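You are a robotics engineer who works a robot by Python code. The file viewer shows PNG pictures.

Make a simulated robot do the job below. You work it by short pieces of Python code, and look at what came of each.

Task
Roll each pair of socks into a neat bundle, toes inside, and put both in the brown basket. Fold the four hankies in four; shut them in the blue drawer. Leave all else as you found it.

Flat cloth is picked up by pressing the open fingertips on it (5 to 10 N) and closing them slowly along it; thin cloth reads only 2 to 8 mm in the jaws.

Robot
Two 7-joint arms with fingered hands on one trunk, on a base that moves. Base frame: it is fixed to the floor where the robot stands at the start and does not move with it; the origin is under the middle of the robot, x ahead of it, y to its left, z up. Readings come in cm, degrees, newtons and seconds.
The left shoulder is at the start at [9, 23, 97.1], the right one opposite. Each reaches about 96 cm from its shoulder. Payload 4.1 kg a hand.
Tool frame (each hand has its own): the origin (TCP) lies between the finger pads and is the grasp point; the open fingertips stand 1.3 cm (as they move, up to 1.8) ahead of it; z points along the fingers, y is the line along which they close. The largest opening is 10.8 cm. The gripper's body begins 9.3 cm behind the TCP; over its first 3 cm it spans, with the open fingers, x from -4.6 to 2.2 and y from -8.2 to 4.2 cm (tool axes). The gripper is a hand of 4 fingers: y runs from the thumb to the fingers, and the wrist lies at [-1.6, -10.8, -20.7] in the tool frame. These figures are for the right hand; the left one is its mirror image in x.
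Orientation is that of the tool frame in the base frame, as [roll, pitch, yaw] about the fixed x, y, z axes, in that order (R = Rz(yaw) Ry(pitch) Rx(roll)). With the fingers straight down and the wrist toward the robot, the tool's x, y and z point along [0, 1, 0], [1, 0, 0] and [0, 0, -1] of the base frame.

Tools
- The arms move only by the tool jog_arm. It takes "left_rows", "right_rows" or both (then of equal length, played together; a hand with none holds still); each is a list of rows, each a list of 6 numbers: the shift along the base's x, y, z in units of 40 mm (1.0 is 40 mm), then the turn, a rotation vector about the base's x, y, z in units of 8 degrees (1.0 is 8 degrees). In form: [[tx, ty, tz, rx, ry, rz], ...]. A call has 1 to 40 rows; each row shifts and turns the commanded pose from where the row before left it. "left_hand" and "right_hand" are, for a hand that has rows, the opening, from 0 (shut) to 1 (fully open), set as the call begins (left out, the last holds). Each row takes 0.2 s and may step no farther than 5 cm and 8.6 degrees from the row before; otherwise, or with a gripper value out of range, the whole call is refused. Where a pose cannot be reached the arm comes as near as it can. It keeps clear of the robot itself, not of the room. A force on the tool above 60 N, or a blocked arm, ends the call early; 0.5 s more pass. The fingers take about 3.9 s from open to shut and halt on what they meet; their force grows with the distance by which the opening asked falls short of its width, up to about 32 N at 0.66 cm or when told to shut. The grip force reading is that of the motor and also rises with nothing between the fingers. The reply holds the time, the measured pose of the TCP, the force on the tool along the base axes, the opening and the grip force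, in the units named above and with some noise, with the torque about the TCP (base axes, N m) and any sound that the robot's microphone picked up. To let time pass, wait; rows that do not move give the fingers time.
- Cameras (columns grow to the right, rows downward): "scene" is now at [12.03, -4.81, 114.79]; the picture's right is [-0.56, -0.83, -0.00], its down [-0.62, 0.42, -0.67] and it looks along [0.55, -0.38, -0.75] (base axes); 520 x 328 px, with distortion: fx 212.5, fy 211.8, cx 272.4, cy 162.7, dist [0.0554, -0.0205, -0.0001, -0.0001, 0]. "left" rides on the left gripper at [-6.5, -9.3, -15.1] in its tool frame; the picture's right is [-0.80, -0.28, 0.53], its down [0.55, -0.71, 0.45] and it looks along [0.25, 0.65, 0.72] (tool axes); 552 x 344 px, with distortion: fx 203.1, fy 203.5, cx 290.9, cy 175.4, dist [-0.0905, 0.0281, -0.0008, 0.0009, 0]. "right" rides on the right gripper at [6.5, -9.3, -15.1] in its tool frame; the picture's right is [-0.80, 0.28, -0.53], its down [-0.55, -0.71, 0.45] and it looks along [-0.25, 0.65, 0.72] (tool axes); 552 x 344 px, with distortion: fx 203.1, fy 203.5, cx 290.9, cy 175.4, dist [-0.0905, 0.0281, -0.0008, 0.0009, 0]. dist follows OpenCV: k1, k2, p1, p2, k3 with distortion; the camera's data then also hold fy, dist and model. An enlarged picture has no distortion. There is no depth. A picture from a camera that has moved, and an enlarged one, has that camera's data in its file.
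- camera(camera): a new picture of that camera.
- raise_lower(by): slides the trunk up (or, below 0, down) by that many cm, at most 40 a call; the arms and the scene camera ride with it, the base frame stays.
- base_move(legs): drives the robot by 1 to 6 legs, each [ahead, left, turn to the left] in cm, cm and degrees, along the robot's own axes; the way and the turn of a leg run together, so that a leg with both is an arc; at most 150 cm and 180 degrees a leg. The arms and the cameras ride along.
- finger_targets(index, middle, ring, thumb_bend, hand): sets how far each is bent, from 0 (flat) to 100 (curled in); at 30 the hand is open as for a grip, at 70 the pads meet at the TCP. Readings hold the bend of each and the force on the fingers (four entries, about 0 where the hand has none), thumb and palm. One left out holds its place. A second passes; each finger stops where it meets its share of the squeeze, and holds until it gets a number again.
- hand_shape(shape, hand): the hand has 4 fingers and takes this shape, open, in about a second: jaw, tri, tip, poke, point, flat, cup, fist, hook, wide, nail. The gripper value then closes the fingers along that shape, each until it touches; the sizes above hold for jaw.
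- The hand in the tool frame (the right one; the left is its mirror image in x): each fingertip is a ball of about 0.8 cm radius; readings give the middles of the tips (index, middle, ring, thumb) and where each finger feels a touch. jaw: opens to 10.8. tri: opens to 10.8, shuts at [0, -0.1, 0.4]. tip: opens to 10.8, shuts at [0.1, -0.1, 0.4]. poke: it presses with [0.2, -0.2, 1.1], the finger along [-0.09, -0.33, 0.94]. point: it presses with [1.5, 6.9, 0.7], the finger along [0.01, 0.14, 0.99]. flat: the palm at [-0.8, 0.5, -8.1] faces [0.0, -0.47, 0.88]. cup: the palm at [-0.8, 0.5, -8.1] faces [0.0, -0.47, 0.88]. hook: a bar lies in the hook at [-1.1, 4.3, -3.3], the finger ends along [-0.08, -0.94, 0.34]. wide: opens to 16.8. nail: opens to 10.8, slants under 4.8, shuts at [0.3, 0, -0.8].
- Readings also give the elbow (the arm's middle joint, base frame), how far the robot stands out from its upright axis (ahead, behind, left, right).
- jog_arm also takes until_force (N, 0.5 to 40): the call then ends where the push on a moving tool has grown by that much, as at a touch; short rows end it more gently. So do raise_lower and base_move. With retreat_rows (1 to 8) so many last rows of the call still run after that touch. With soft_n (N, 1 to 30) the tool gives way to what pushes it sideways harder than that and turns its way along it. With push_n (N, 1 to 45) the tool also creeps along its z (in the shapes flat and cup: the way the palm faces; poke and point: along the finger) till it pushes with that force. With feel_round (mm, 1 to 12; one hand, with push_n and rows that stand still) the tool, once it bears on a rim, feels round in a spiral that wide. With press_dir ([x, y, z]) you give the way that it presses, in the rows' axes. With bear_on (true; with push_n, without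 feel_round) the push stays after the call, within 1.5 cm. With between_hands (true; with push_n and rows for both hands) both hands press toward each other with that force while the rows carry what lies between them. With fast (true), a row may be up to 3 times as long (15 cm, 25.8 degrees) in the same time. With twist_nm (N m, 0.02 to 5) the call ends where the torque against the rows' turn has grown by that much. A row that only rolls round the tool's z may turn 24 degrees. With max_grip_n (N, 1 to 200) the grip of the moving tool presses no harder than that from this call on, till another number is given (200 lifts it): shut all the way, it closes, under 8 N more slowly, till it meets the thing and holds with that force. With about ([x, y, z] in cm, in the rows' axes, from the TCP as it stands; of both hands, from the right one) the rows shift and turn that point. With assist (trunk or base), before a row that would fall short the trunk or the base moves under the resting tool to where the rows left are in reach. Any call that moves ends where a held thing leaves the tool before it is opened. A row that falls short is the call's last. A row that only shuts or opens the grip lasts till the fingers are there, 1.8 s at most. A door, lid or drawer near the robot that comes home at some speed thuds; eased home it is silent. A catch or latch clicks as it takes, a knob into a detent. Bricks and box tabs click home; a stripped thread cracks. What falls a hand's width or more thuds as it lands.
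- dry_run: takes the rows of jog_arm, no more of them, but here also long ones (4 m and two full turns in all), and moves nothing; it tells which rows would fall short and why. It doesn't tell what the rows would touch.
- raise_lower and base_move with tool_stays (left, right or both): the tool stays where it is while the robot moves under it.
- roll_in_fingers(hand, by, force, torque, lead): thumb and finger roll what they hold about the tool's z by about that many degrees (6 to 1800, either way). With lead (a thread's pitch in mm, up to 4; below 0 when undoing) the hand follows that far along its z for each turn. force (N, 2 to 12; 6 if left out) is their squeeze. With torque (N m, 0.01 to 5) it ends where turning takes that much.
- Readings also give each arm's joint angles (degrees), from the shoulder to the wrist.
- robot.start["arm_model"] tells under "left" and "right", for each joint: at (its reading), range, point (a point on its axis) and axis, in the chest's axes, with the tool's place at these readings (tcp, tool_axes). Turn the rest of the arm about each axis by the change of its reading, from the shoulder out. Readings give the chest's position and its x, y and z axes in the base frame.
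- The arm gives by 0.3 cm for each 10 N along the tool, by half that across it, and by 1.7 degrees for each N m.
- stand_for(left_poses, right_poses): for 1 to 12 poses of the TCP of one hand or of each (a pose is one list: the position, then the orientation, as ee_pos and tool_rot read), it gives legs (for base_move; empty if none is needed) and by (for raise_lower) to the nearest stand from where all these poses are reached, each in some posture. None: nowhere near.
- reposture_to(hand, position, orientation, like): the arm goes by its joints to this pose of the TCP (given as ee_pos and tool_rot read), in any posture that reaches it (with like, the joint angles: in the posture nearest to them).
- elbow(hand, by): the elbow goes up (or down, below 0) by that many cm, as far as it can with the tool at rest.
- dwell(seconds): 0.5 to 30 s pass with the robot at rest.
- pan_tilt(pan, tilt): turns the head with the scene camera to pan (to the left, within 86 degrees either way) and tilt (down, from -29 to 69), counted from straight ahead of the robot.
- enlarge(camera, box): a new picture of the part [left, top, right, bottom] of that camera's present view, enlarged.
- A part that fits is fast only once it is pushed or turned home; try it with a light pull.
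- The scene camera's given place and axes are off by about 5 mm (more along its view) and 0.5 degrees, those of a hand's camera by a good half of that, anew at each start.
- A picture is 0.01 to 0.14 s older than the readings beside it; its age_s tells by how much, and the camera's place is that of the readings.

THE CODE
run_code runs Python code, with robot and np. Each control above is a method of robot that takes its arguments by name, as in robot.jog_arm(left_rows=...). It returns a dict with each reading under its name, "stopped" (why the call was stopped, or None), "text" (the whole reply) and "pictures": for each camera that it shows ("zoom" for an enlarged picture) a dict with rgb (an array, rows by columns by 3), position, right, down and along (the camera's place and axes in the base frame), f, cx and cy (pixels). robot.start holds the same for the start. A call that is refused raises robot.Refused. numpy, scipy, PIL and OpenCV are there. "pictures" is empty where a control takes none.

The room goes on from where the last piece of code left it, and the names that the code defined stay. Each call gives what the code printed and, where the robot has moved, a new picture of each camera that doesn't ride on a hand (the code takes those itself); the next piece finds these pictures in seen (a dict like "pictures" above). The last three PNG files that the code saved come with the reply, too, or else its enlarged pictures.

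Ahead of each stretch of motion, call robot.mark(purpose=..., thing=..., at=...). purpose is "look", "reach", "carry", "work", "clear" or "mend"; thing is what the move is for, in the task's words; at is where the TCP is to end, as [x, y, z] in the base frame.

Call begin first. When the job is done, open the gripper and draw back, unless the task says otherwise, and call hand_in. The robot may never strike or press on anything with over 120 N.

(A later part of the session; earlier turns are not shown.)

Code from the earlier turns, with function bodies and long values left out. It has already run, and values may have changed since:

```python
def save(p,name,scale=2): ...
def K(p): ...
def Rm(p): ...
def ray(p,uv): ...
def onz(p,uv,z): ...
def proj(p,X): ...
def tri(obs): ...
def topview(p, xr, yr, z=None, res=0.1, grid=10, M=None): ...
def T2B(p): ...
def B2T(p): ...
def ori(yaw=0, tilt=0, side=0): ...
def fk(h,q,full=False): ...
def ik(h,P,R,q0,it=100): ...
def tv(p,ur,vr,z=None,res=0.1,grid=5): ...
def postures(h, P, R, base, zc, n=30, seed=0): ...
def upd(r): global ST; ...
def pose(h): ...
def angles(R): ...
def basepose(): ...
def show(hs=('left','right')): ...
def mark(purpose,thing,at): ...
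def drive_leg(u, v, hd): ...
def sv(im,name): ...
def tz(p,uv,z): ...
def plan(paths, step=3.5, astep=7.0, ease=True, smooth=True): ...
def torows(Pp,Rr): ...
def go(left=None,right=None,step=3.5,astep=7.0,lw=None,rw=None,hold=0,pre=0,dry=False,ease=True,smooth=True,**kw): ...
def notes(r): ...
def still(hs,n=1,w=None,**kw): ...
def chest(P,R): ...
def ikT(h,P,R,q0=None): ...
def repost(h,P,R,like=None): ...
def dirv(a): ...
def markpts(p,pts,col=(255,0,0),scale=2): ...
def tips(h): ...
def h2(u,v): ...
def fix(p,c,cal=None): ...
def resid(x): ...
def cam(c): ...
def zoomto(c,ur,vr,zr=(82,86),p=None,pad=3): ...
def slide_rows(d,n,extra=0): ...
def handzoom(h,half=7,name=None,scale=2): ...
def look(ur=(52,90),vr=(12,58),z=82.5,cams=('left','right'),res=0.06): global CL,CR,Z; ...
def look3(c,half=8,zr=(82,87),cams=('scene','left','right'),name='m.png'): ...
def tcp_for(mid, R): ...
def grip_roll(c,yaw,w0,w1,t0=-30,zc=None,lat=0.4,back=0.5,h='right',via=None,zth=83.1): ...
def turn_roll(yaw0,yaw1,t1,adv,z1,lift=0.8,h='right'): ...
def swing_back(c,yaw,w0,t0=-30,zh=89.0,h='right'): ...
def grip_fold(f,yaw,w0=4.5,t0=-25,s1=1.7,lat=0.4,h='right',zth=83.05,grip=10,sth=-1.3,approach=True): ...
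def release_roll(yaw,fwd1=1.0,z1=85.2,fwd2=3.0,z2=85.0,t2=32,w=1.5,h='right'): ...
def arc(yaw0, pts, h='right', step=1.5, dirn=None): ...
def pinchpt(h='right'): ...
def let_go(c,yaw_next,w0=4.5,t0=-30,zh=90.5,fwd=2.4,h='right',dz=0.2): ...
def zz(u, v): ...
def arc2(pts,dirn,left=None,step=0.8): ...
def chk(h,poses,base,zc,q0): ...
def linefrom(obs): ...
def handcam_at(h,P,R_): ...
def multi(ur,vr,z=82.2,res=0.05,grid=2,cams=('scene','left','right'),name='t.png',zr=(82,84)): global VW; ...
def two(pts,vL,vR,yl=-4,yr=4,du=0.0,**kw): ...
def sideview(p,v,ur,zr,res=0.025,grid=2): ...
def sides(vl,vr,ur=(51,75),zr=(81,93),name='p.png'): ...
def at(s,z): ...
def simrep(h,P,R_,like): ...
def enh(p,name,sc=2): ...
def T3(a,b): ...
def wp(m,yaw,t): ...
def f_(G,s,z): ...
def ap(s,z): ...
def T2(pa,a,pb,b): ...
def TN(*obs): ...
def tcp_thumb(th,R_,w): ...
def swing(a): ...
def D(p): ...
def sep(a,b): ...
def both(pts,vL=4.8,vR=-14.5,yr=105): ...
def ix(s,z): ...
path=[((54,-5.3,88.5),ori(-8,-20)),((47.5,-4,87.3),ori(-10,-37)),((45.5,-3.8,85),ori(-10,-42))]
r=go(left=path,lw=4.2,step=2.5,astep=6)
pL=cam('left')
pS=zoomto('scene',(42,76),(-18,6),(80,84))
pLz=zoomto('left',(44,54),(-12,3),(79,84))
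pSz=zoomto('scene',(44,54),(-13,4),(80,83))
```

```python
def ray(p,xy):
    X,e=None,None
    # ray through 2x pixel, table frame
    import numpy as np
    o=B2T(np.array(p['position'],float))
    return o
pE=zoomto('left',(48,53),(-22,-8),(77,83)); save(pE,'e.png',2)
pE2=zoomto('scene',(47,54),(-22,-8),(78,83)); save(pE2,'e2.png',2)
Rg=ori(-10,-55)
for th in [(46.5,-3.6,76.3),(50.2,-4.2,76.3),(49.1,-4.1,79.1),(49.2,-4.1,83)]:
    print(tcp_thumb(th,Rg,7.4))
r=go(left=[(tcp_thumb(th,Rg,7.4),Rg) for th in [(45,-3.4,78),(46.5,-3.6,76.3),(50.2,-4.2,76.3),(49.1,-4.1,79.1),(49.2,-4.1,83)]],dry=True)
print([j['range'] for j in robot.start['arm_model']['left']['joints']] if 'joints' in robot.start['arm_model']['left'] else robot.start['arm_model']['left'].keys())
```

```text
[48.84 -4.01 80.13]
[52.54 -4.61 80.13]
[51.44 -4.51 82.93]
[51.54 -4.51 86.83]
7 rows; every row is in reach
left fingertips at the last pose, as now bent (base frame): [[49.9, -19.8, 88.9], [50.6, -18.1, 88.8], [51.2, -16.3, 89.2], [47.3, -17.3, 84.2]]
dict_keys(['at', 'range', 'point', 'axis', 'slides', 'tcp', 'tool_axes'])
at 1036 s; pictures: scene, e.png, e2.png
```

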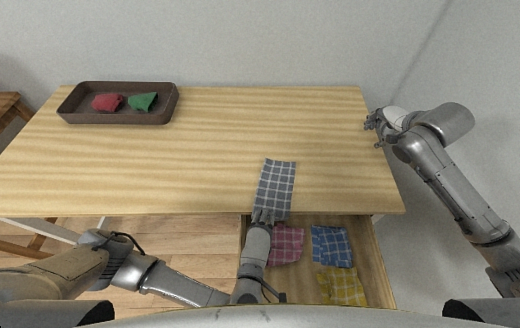

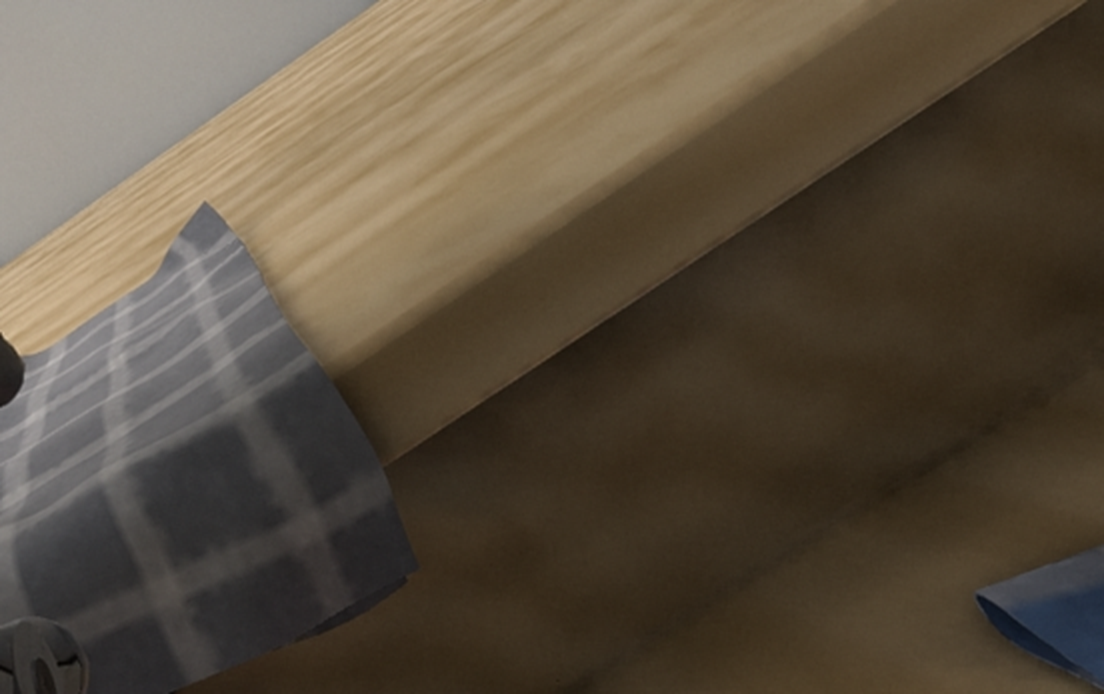

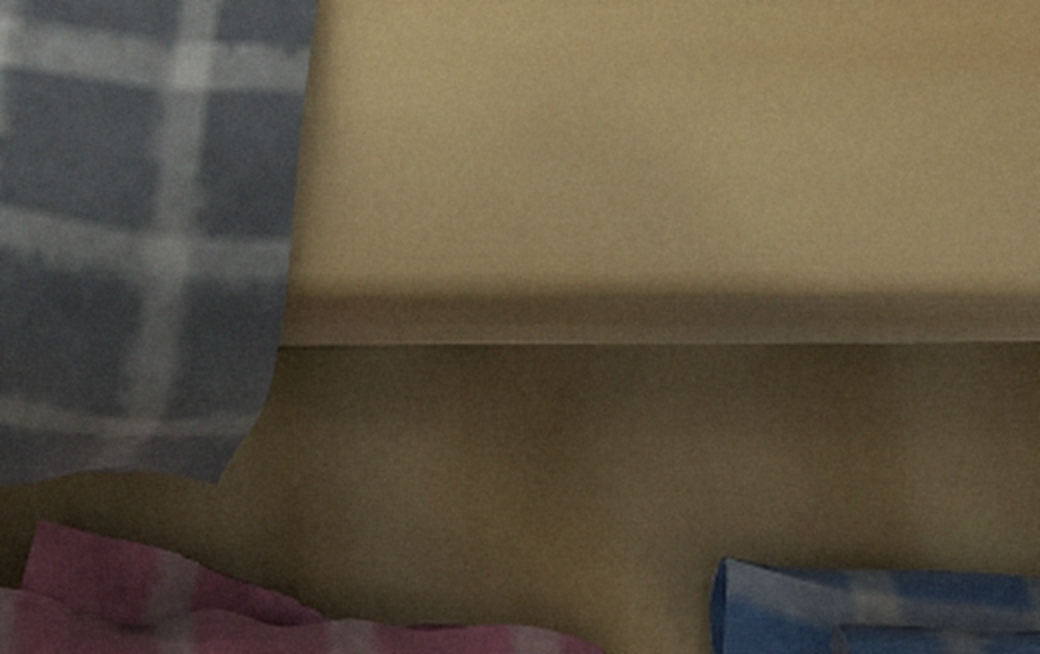

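```python
import cv2
def ray(p,uv):
    uv=np.array(uv,float).reshape(-1,1,2)
    Km=np.array([[p['f'],0,p['cx']],[0,p.get('fy',p['f']),p['cy']],[0,0,1]],float)
    n=cv2.undistortPointsIter(uv,Km,np.array(D(p),float),None,None,(cv2.TERM_CRITERIA_COUNT|cv2.TERM_CRITERIA_EPS,100,1e-10)).reshape(-1,2)
    d=np.c_[n,np.ones(len(n))]@Rm(p)
    return d/np.linalg.norm(d,axis=1,keepdims=True)
print('check',TN((pS,(605,505)),(pLz,(792,287))),TN((pS,(664,106)),(pL,(681,318))))
def edge_uz(obs):
    A=[];b=[]
    for p,xy in obs:
        o=B2T(np.array(p['position'])); d=B2T(ray(p,h2(*xy))[0])
        n=np.array([d[2],-d[0]]); n/=np.linalg.norm(n); A.append(n); b.append(n@o[[0,2]])
    return np.linalg.lstsq(np.array(A),np.array(b),rcond=None)[0].round(2)
print('bottom edge',edge_uz([(pE,(390,463)),(pE2,(300,345))]))
print('top edge',edge_uz([(pE,(345,372)),(pE2,(300,292))]))
print('corner low',TN((pE,(410,582)),(pE2,(217,483))))
print('stripe1 end',TN((pE,(335,615)),(pE2,(108,468))))
```

```text
check (array([ 49.5, -10.3,  77. ]), [0.07, 0.07]) (array([ 70.8, -14.5,  82.8]), [0.12, 0.12])
bottom edge [51.17 78.63]
top edge [51.18 81.07]
corner low (array([ 49.3, -10.1,  77. ]), [0.11, 0.11])
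stripe1 end (array([49.5, -8.3, 77.2]), [0.04, 0.04])
at 1036 s; pictures: none, as the robot has not moved
```

```python
Rg=ori(-10,-55); W=7.8
mark('reach','grey hanky',tcp_thumb((50.5,-4.3,76.2),Rg,W))
path=[(tcp_thumb((44.0,-3.2,78.0),ori(-10,-51),W),ori(-10,-51)),(tcp_thumb((46.3,-3.6,76.3),Rg,W),Rg),(tcp_thumb((50.5,-4.3,76.2),Rg,W),Rg)]
print([p.round(1) for p,_ in path])
r=go(left=path,lw=W,step=1.0,astep=4,until_force=8)
show(['left']); print(tips('left').round(1))
pL=cam('left'); save(pL,'l.png',2)
pLz=zoomto('left',(45,56),(-12,3),(74,85)); save(pLz,'lz.png',2)
```

```text
[array([46.7, -3.7, 81.8]), array([48.8, -4. , 80.3]), array([53. , -4.7, 80.2])]
STOPPED: stopped in row 6 (left hand): the arm was blocked (forearm on something outside); the commanded pose is now the measured one
  >> left joints allow a turn about the tool's z of: [190.0, -110.0]
  >> the left forearm leant on something, up to 51 N
  >> hardest press of base, trunk or arm so far: 51 N
  >> stops so far: 1
  >> stopped in row 6 (left hand): the arm was blocked (forearm on something outside); the commanded pose is now the measured one
left pos [47.01 -3.76 82.82] ypr [ -9.5 -51.8  -0.8] F [-0.6 -1.2 -2.3] w 7.59 gf 0.0 ff [0.1, 0.1, 0.1, 0.0, 0.1, 0.0] q [  24.   26. -110.   94.  -71.  -97.  118.] elb [33. 32. 99.]
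t 1039.5 base [11.01 -5.11 -0.4 ] chest z 132.31
[[49.9 -5.2 86.1]
 [50.3 -3.2 86.1]
 [50.4 -1.5 86.5]
 [44.5 -2.8 79. ]]
at 1039 s; hardest press of base, trunk or arm so far: 51 N; pictures: scene, l.png, lz.png
```

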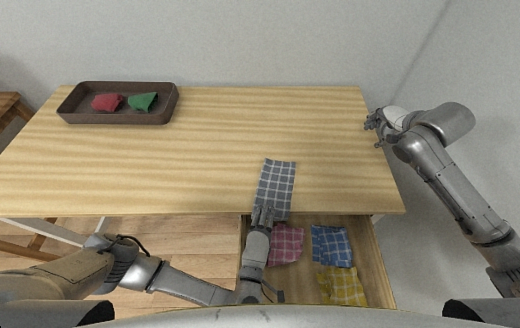

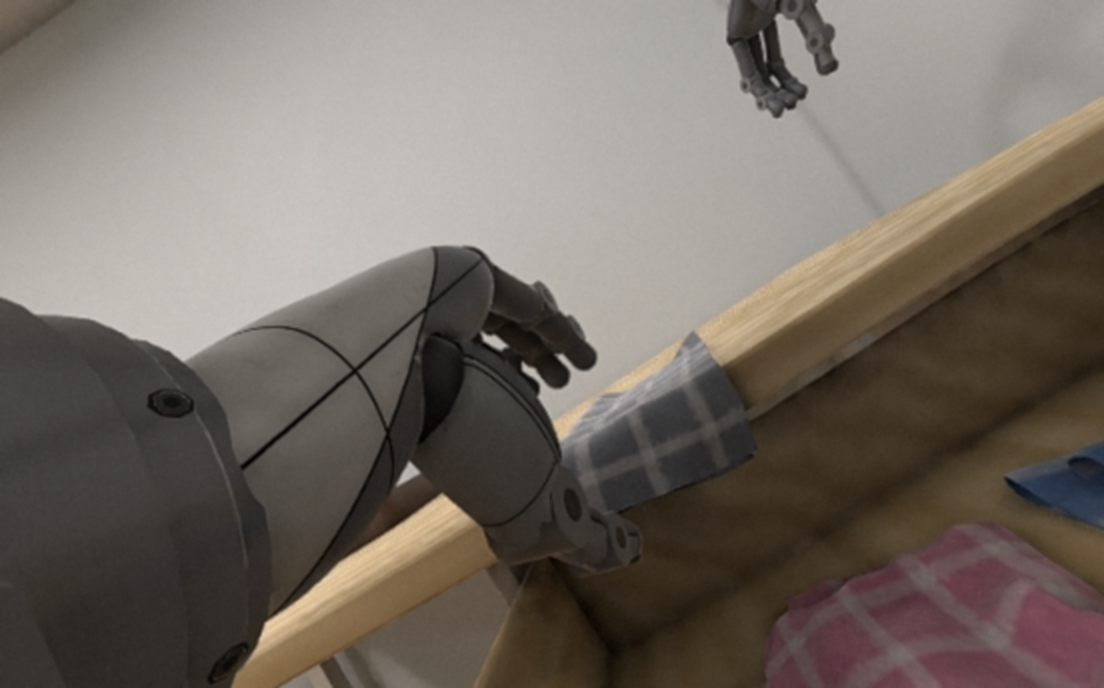

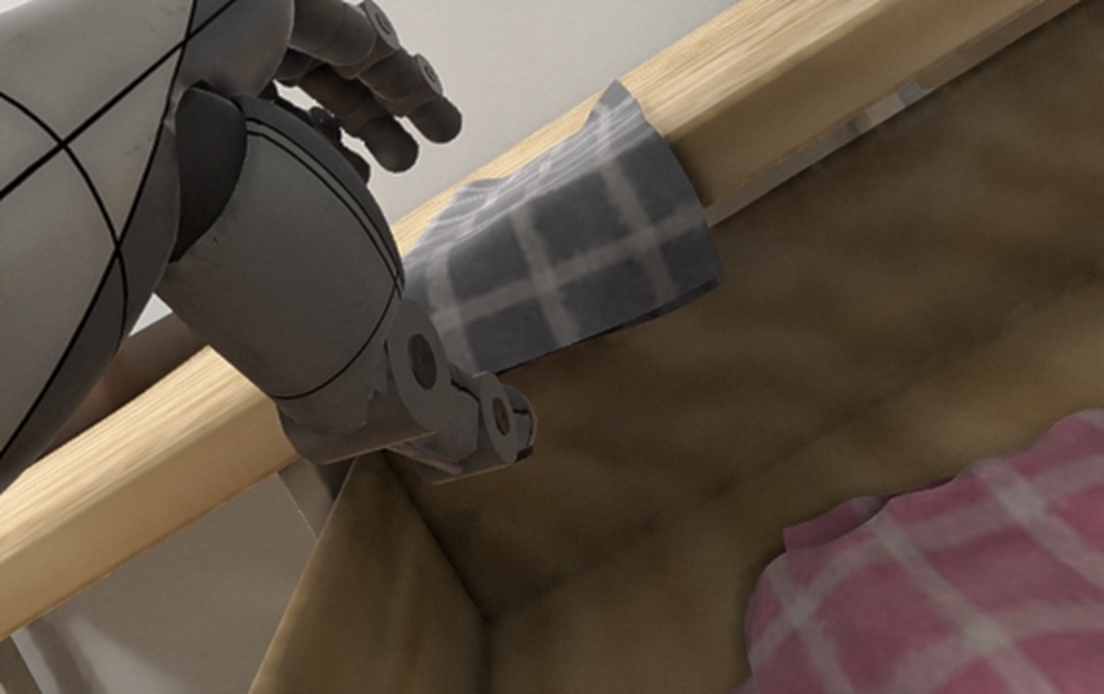

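```python
mark('mend','grey hanky',(58.8,-5.8,86.3))
path=[((47.6,-3.9,86.5),ori(-10,-43)),((51,-4.6,89),ori(-10,-26)),((56,-5.4,88.6),ori(-10,-9)),((58.8,-5.8,86.3),ori(-10,-1))]
r=go(left=path,dry=True)
if 'every row' in r['text']:
    r=go(left=path,lw=6.8,step=2.5,astep=6)
    show(['left']); print(tips('left').round(1))
    multi((46,76),(-18,6),z=82.4,res=0.04,grid=2,cams=('scene','left'),name='t1.png')
    pL=cam('left'); save(pL,'l.png',2)
```

```text
9 rows; every row is in reach
left fingertips at the last pose, as now bent (base frame): [[58.9, -24.2, 85.9], [59.7, -22.4, 85.9], [60.5, -20.9, 86.3], [51.2, -18.9, 85.8]]
  >> left joints allow a turn about the tool's z of: [230.0, -40.0]
  >> hardest press of base, trunk or arm so far: 51 N
  >> stops so far: 1
left pos [58.81 -5.8  86.17] ypr [-10.2  -1.1  -0.1] F [-0.3 -1.8 -0.4] w 6.83 gf 0.0 ff [0.0, 0.0, 0.1, 0.1, 0.1, 0.1] q [ 39.  29. -84. 117.   2. -86.  87.] elb [ 44.  31. 106.]
t 1042.6 base [11.   -5.09 -0.3 ] chest z 132.33
[[62.8 -7.4 85.8]
 [63.2 -5.5 85.9]
 [63.4 -3.7 86.3]
 [54.8 -4.6 85.7]]
at 1043 s; hardest press of base, trunk or arm so far: 51 N; pictures: scene, t1.png, l.png
```

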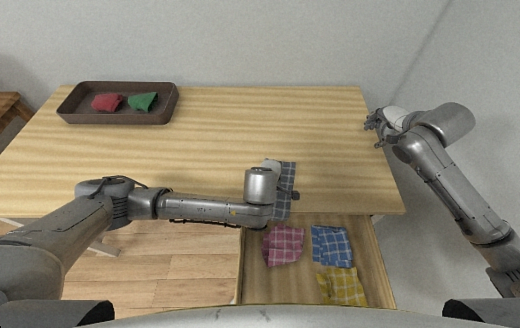

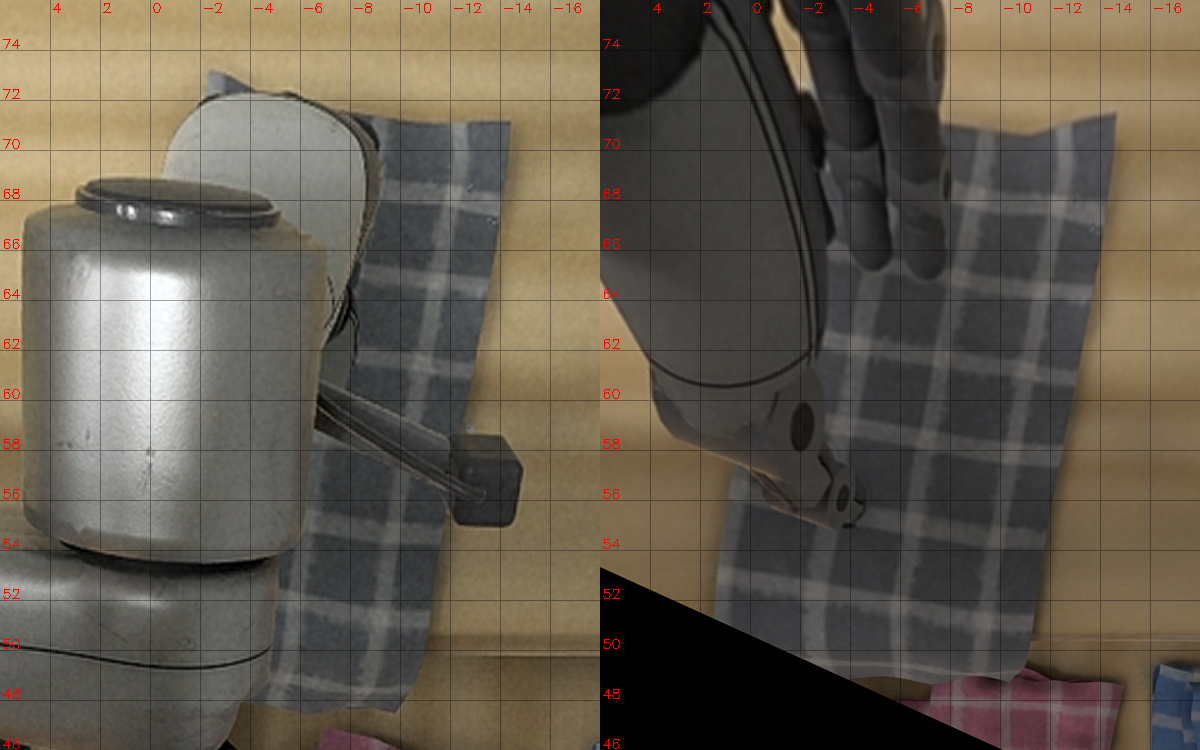

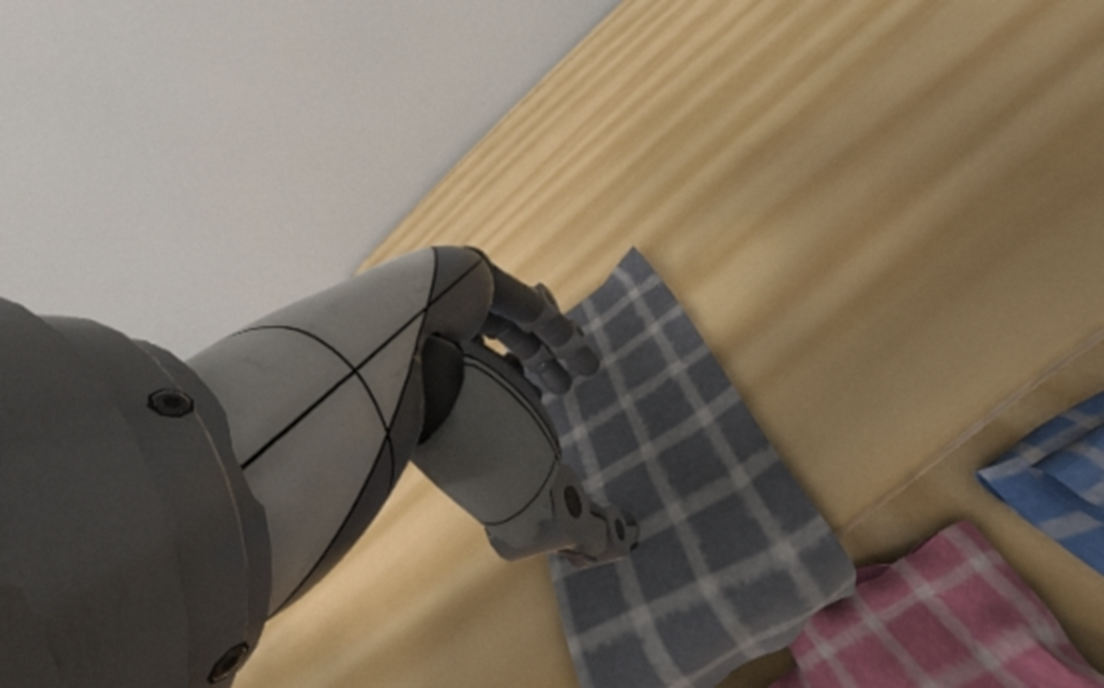

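```python
mark('reach','grey hanky',(58.85,-5.7,83.4))
r=go(left=[((58.85,-5.7,83.6),ori(-10,-0.8))],step=1.2)
r=still(['left'],4,push_n=7)
show(['left']); print(tips('left').round(1))
mark('work','grey hanky',(58.85,-5.7,83.4))
r=still(['left'],14,w=0,push_n=7,max_grip_n=10)
show(['left']); print(tips('left').round(1))
multi((46,76),(-18,6),z=82.4,res=0.04,grid=2,cams=('scene','left'),name='t1.png')
pL=cam('left'); save(pL,'l.png',2)
pLz=zoomto('left',(50,68),(-14,0),(82,87)); enh(pLz,'lz.png')
```

```text
>> left joints allow a turn about the tool's z of: [240.0, -50.0]
  >> hardest press of base, trunk or arm so far: 51 N
  >> stops so far: 1
  >> left_mean force: [-0.89, -1.07, 4.08]
  >> left_touch: [-, -, -, [0.09, -4.85, 1.1]]
  >> right_mean force: [2.72, -0.54, 0.1]
  >> left joints allow a turn about the tool's z of: [240.0, -60.0]
  >> hardest press of base, trunk or arm so far: 51 N
  >> stops so far: 1
left pos [58.89 -5.66 83.1 ] ypr [-9.7 -0.6  0.1] F [-1.  -1.3  7. ] w 6.8 gf 0.2 ff [0.0, 0.0, 0.0, 0.0, 1.1, 0.0] q [ 37.  28. -84. 112.   0. -82.  88.] elb [ 43.  31. 105.]
t 1045.1 base [11.   -5.09 -0.3 ] chest z 132.34
[[62.9 -7.2 82.7]
 [63.2 -5.3 82.8]
 [63.5 -3.6 83.2]
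 [54.8 -4.5 82.7]]
  >> left_mean force: [-3.07, -0.1, 6.99]
  >> left_touch: [-, -, -, [-0.51, -1.92, 1.43]]
  >> right_mean force: [2.8, -0.47, 0.16]
  >> left joints allow a turn about the tool's z of: [240.0, -50.0]
  >> hardest press of base, trunk or arm so far: 51 N
  >> stops so far: 1
left pos [58.85 -5.7  83.26] ypr [-9.7 -0.7  0.1] F [-3.1 -0.8  8.4] w 0.0 gf 9.9 ff [0.0, 0.1, 0.0, 0.0, 2.3, 0.0] q [ 37.  28. -84. 112.   0. -82.  87.] elb [ 43.  31. 105.]
t 1051.6 base [11.   -5.09 -0.3 ] chest z 132.34
[[58.9 -6.9 82.9]
 [59.2 -4.8 82.7]
 [59.3 -3.  83.3]
 [57.5 -5.5 82.8]]
at 1052 s; hardest press of base, trunk or arm so far: 51 N; pictures: scene, t1.png, l.png, lz.png
```

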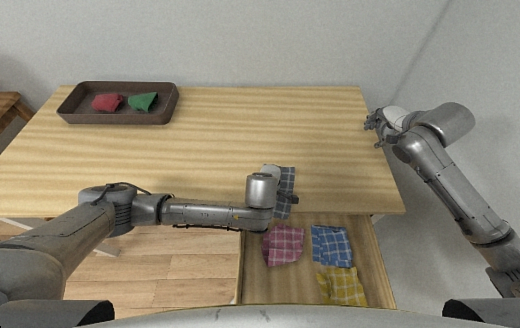

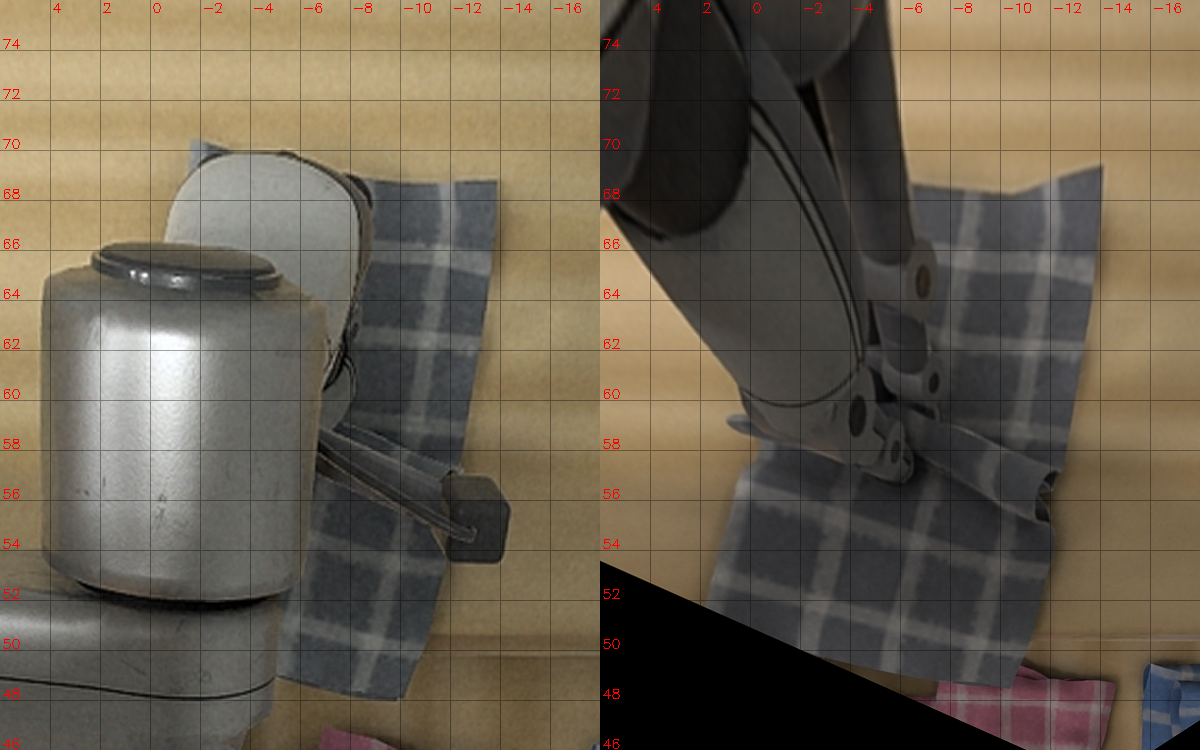

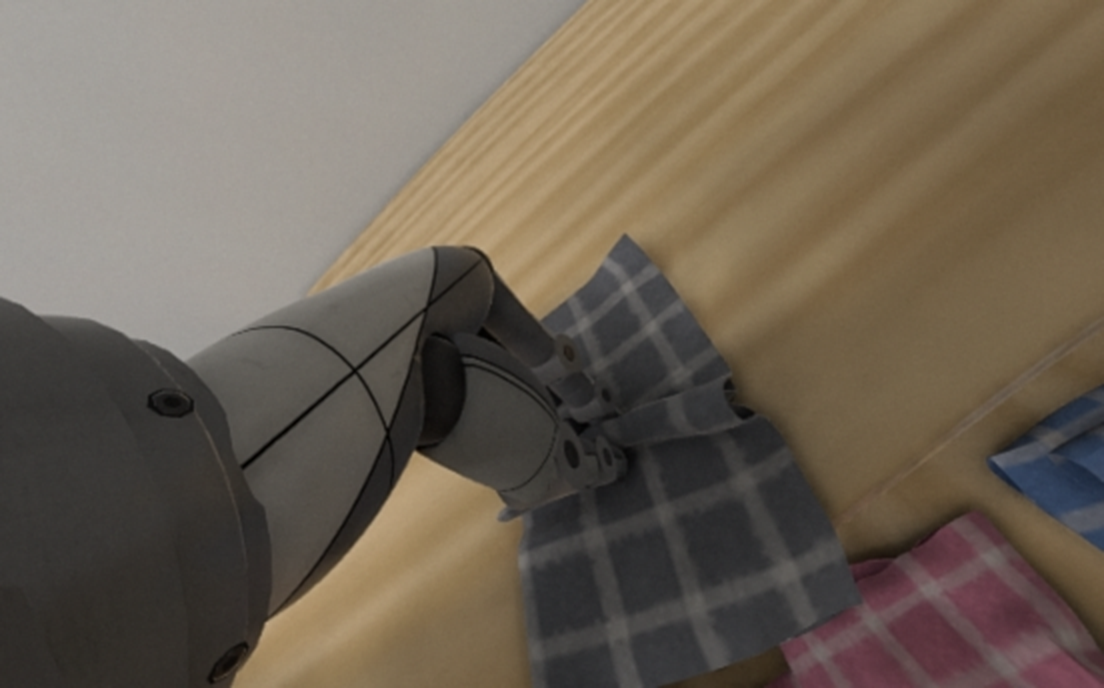

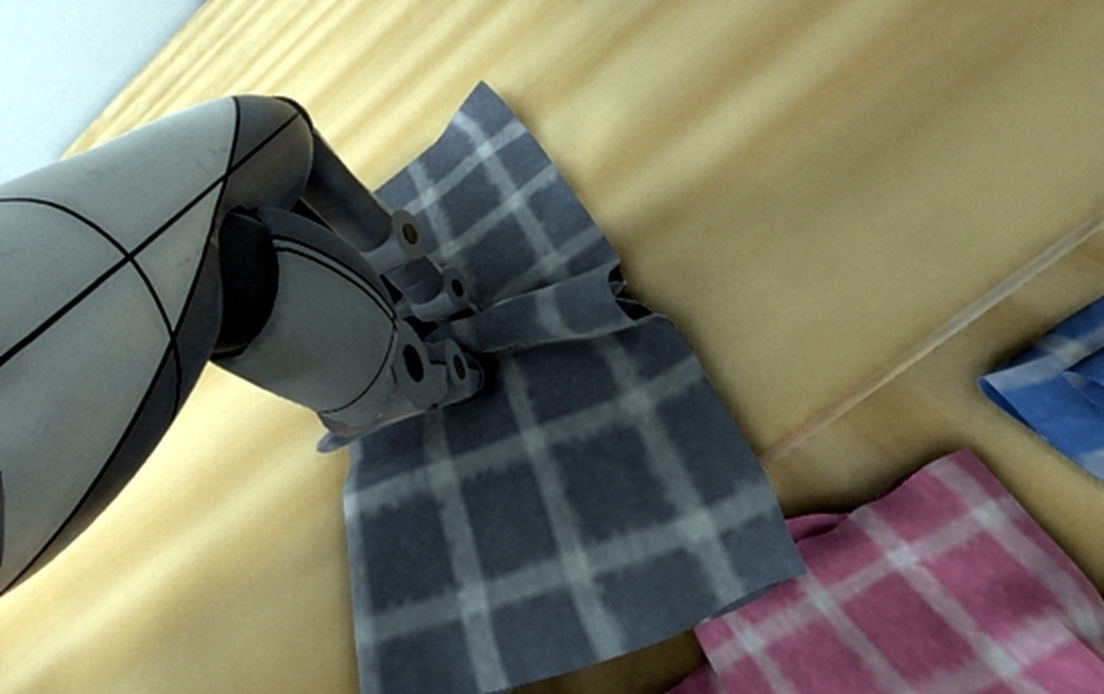

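```python
mark('work','grey hanky',(58.6,-5.7,96))
r=go(left=[((58.85,-5.7,88.5),ori(-10,-0.8))],step=0.7)
show(['left'])
pL=cam('left'); save(pL,'l.png',2)
pLz=zoomto('left',(50,68),(-14,0),(82,89)); enh(pLz,'lz.png')
pSz=zoomto('scene',(48,72),(-18,4),(82,89)); enh(pSz,'sz.png')
```

```text
>> left joints allow a turn about the tool's z of: [100.0, -50.0]
  >> hardest press of base, trunk or arm so far: 51 N
  >> stops so far: 1
left pos [58.85 -5.7  88.19] ypr [-10.2  -0.7   0.1] F [ 0.4 -1.2 -2.7] w 0.0 gf 9.6 ff [0.0, 0.0, 0.0, 0.0, 0.0, 0.0] q [ 40.  29. -82. 119.   4. -88.  86.] elb [ 44.  31. 106.]
t 1053.9 base [11.   -5.09 -0.3 ] chest z 132.35
at 1054 s; hardest press of base, trunk or arm so far: 51 N; pictures: scene, l.png, lz.png, sz.png
```

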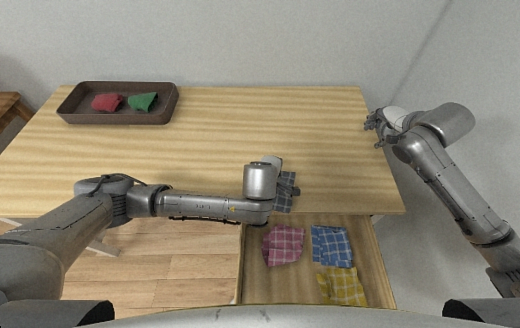

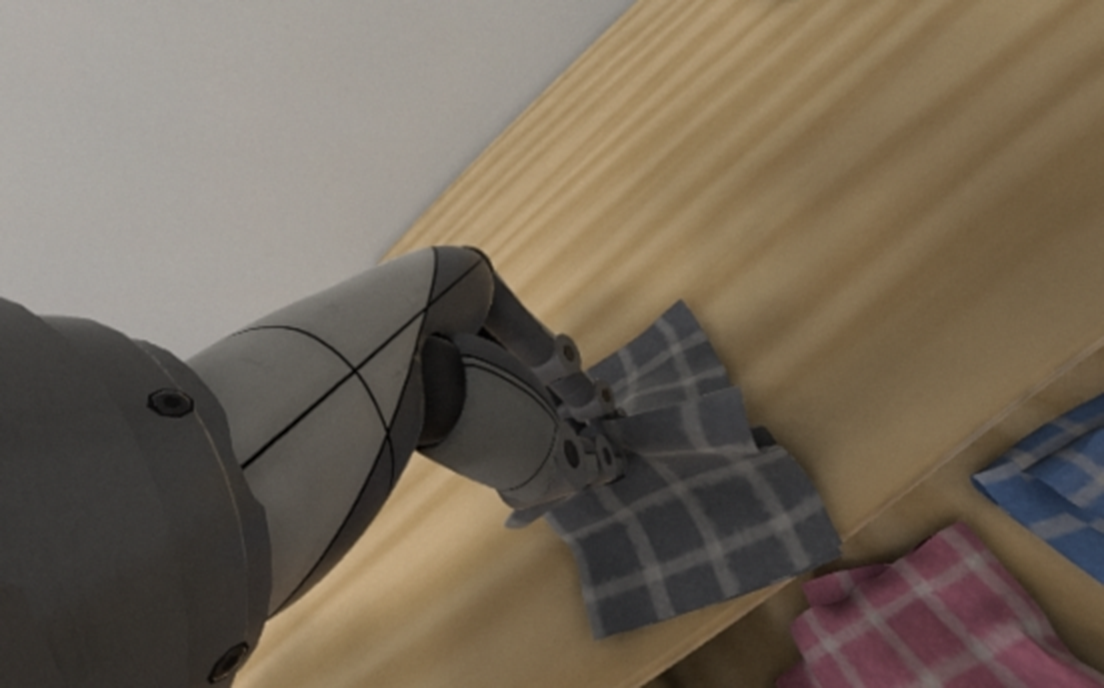

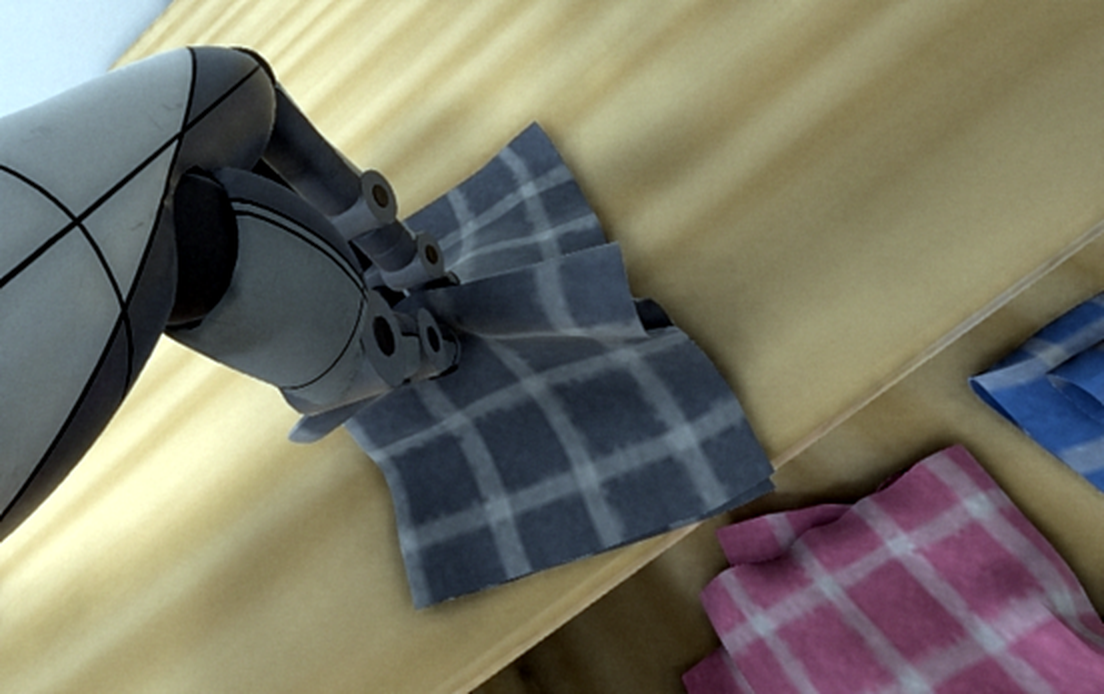

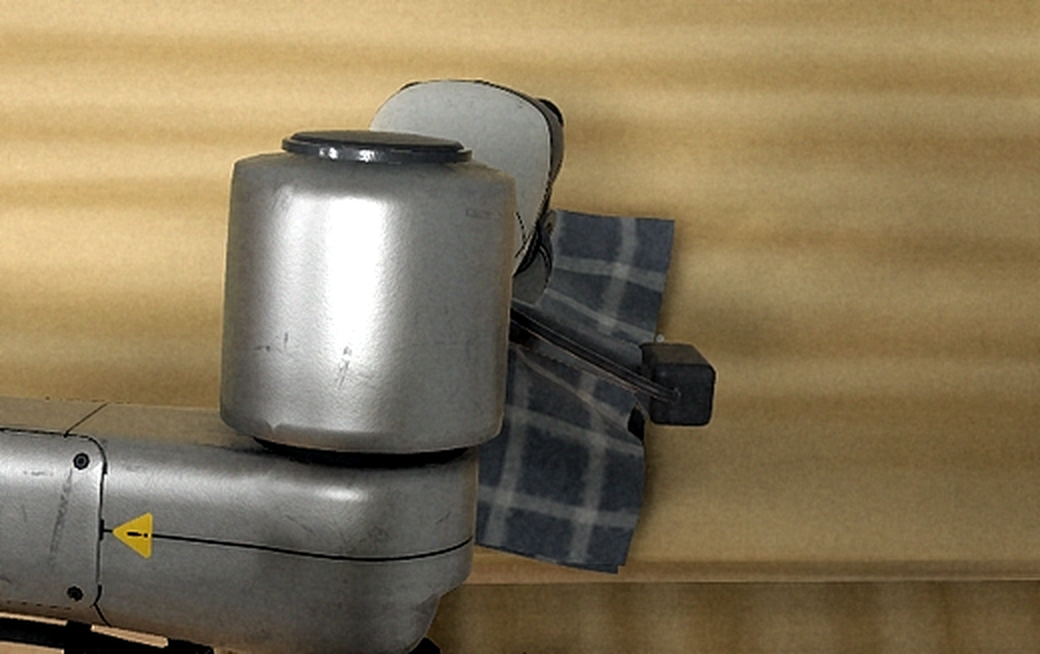

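```python
r=go(left=[((58.6,-5.7,97),ori(-12,-3))],step=1.0)
show(['left'])
pL=cam('left'); save(pL,'l.png',2)
pLz=zoomto('left',(52,65),(-14,2),(84,97)); enh(pLz,'lz.png')
pR=cam('right'); save(pR,'r.png',2)
```

```text
>> left joints allow a turn about the tool's z of: [290.0, -20.0]
  >> hardest press of base, trunk or arm so far: 51 N
  >> stops so far: 1
left pos [58.58 -5.67 97.02] ypr [-11.7  -2.9   0.1] F [-0.7 -1.6 -2.9] w 0.0 gf 9.9 ff [0.0, 0.0, 0.0, 0.0, 0.0, 0.0] q [ 44.  30. -77. 130.   9. -99.  84.] elb [ 47.  31. 109.]
t 1056.4 base [11.   -5.09 -0.3 ] chest z 132.32
at 1058 s; hardest press of base, trunk or arm so far: 51 N; pictures: scene, l.png, lz.png, r.png
```

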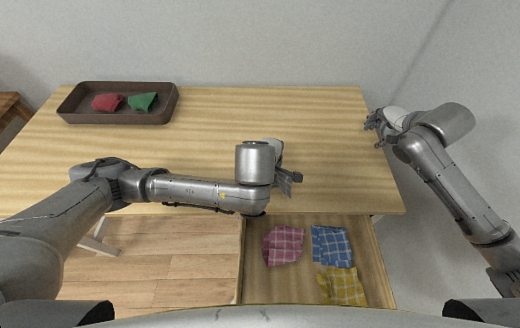

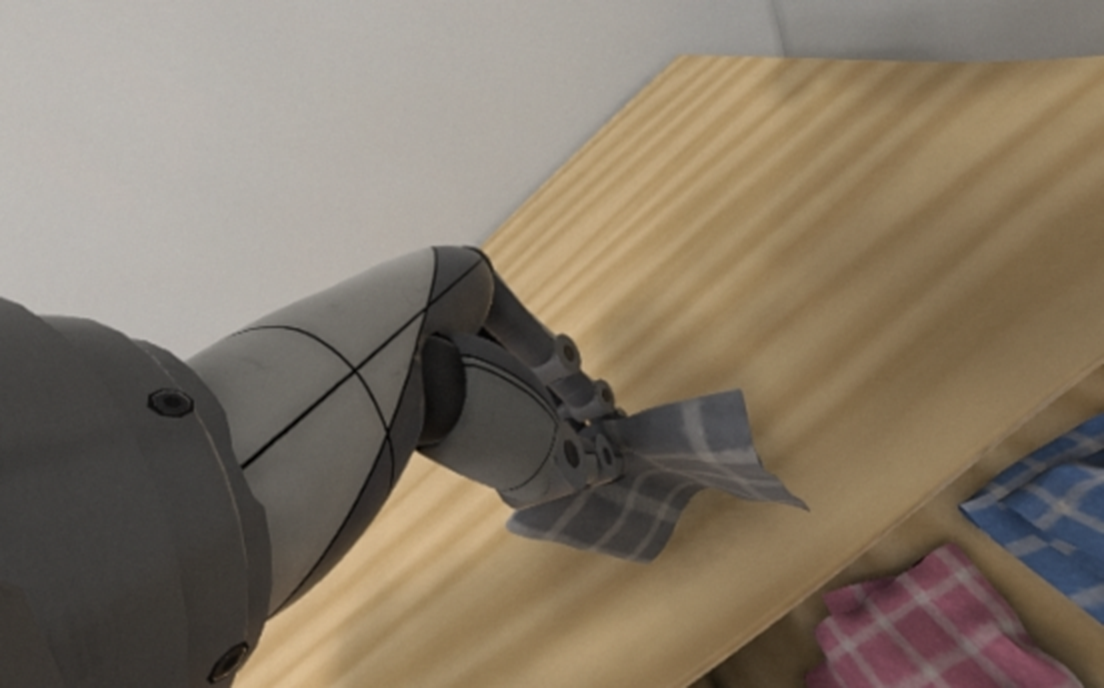

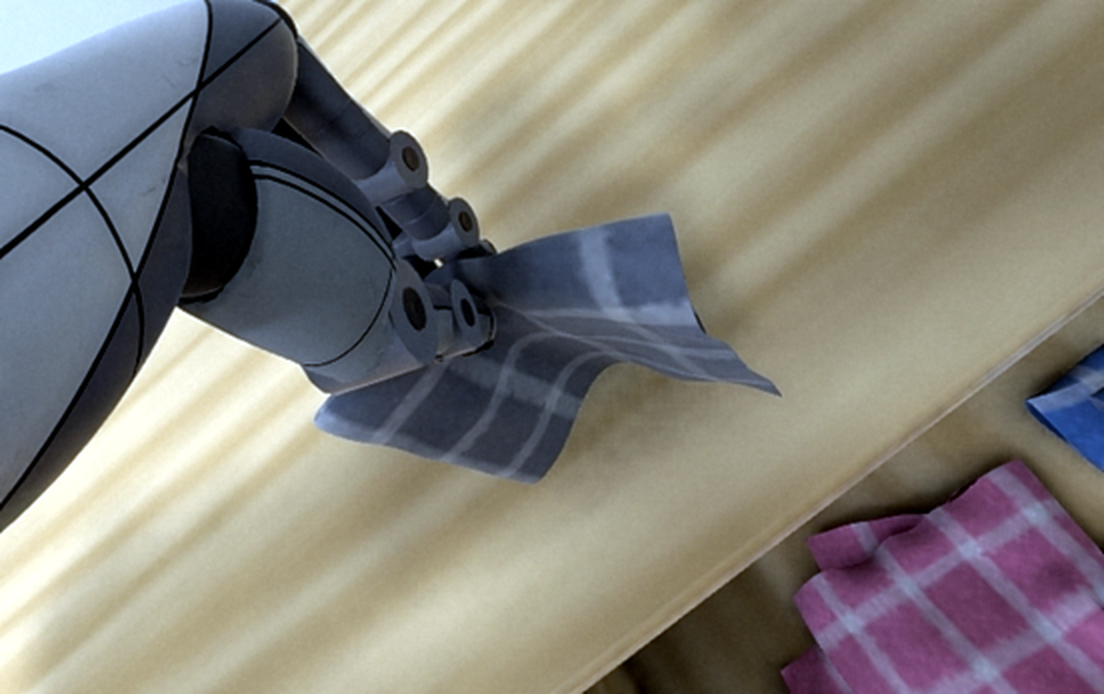

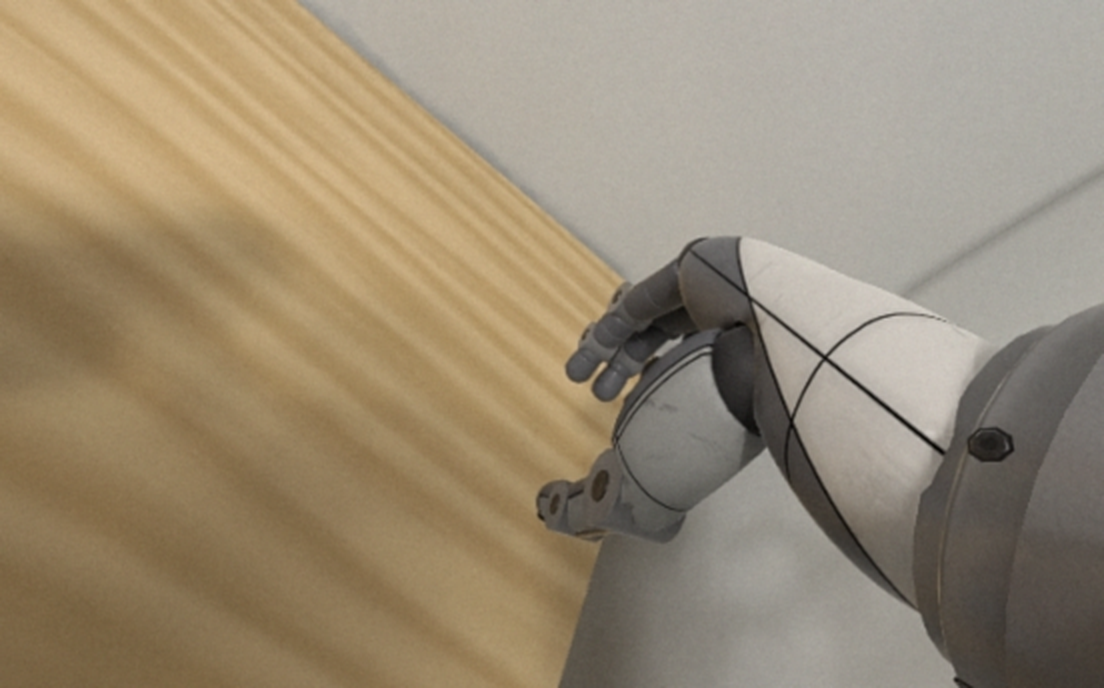

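```python
mark('carry','grey hanky',(29,-14.3,70.4))
path=[((56,-4.8,97),ori(-38,-12)),((52,-3.8,96.5),ori(-68,-20)),((45,-3,94),ori(-88,-23))]
r=go(left=path,dry=True)
if 'every row' in r['text']:
    r=go(left=path,step=1.5,astep=4.5)
    show(['left'])
    pLz=zoomto('left',(37,53),(-10,4),(82,95)); enh(pLz,'lz.png')
    pSz=zoomto('scene',(37,53),(-12,6),(82,95)); enh(pSz,'sz.png')
```

```text
13 rows; every row is in reach
left fingertips at the last pose, as now bent (base frame): [[41.5, -15.1, 93.8], [43.3, -15.7, 93.6], [45.2, -15.6, 94.0], [42.8, -14.0, 93.2]]
  >> left joints allow a turn about the tool's z of: [170.0, -130.0]
  >> hardest press of base, trunk or arm so far: 51 N
  >> stops so far: 1
left pos [45.03 -2.93 94.05] ypr [-88.2 -23.1  -0.1] F [ 0.  -0.8 -1.1] w 0.0 gf 9.9 ff [0.0, 0.0, 0.1, 0.0, 0.1, 0.0] q [ 47.  59. -99. 132.   2. -10.  40.] elb [ 42.  47. 120.]
t 1062.1 base [11.   -5.09 -0.3 ] chest z 132.38
at 1063 s; hardest press of base, trunk or arm so far: 51 N; pictures: scene, lz.png, sz.png
```

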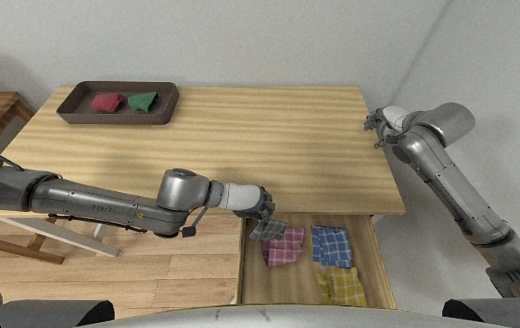

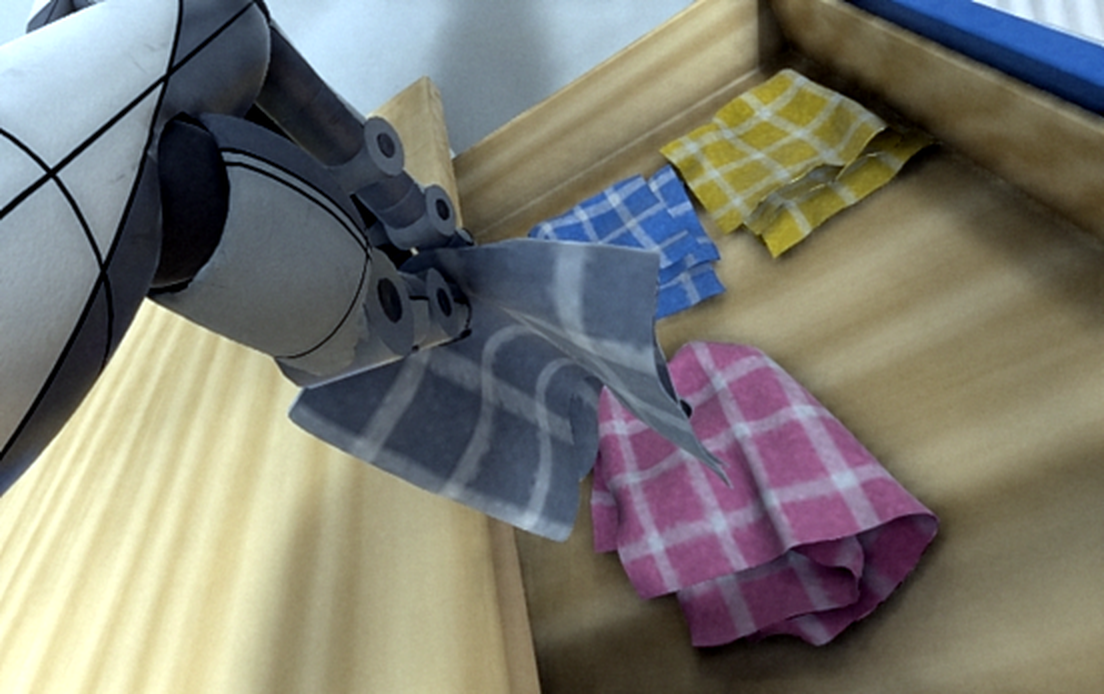

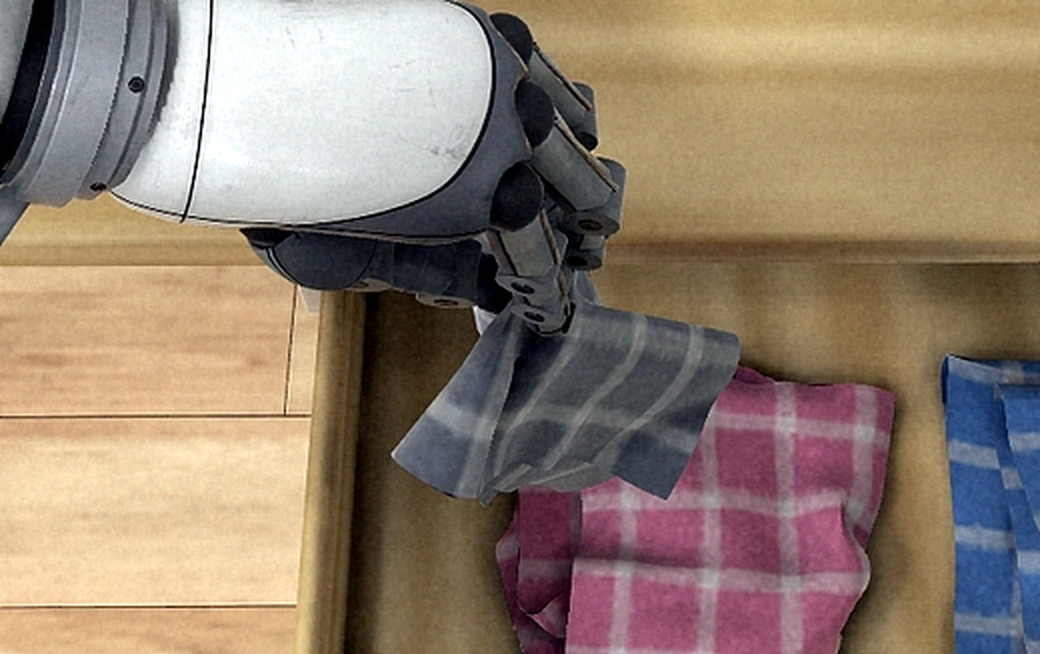

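```python
print('wing free',TN((pSz,(392,457)),(pLz,(658,253))))
print('near free corner',TN((pSz,(485,503)),(pLz,(728,485))))
print('far free corner',TN((pSz,(668,498)),(pLz,(690,410))))
def onsphere(p,xy,C,r):
    o=B2T(np.array(p['position'])); d=B2T(ray(p,h2(*xy))[0]); b=d@(o-C); c=(o-C)@(o-C)-r*r
    q=b*b-c
    return None if q<0 else [(o+d*(-b+s*np.sqrt(q))).round(1) for s in (-1,1)]
C=pose('left')[0]
print('apex',onsphere(pSz,(740,335),C,10.8))
print('far free',onsphere(pSz,(668,498),C,12.3))
print('near tube corner',onsphere(pLz,(565,540),C,12.0))
print('wing tube',onsphere(pLz,(292,412),C,6))
pSz=zoomto('scene',(38,50),(-11,3),(84,94)); enh(pSz,'sz.png')
```

```text
wing free (array([39.1,  1. , 94.3]), [0.41, 0.41])
near free corner (array([41.4, -1.1, 81.2]), [0.05, 0.05])
far free corner (array([42.5, -7.7, 75.8]), [0.39, 0.39])
apex [array([ 40.5,  -8.7, 101.9]), array([ 45.8, -10. ,  85.9])]
far free [array([ 36.4,  -6.8, 101.9]), array([41. , -7.5, 83.3])]
near tube corner [array([40.8,  7.7, 97.7]), array([47.1, -0.7, 82.5])]
wing tube [array([47.2,  2.2, 96.2]), array([50.7, -1.4, 93. ])]
at 1063 s; hardest press of base, trunk or arm so far: 51 N; pictures: sz.png
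```

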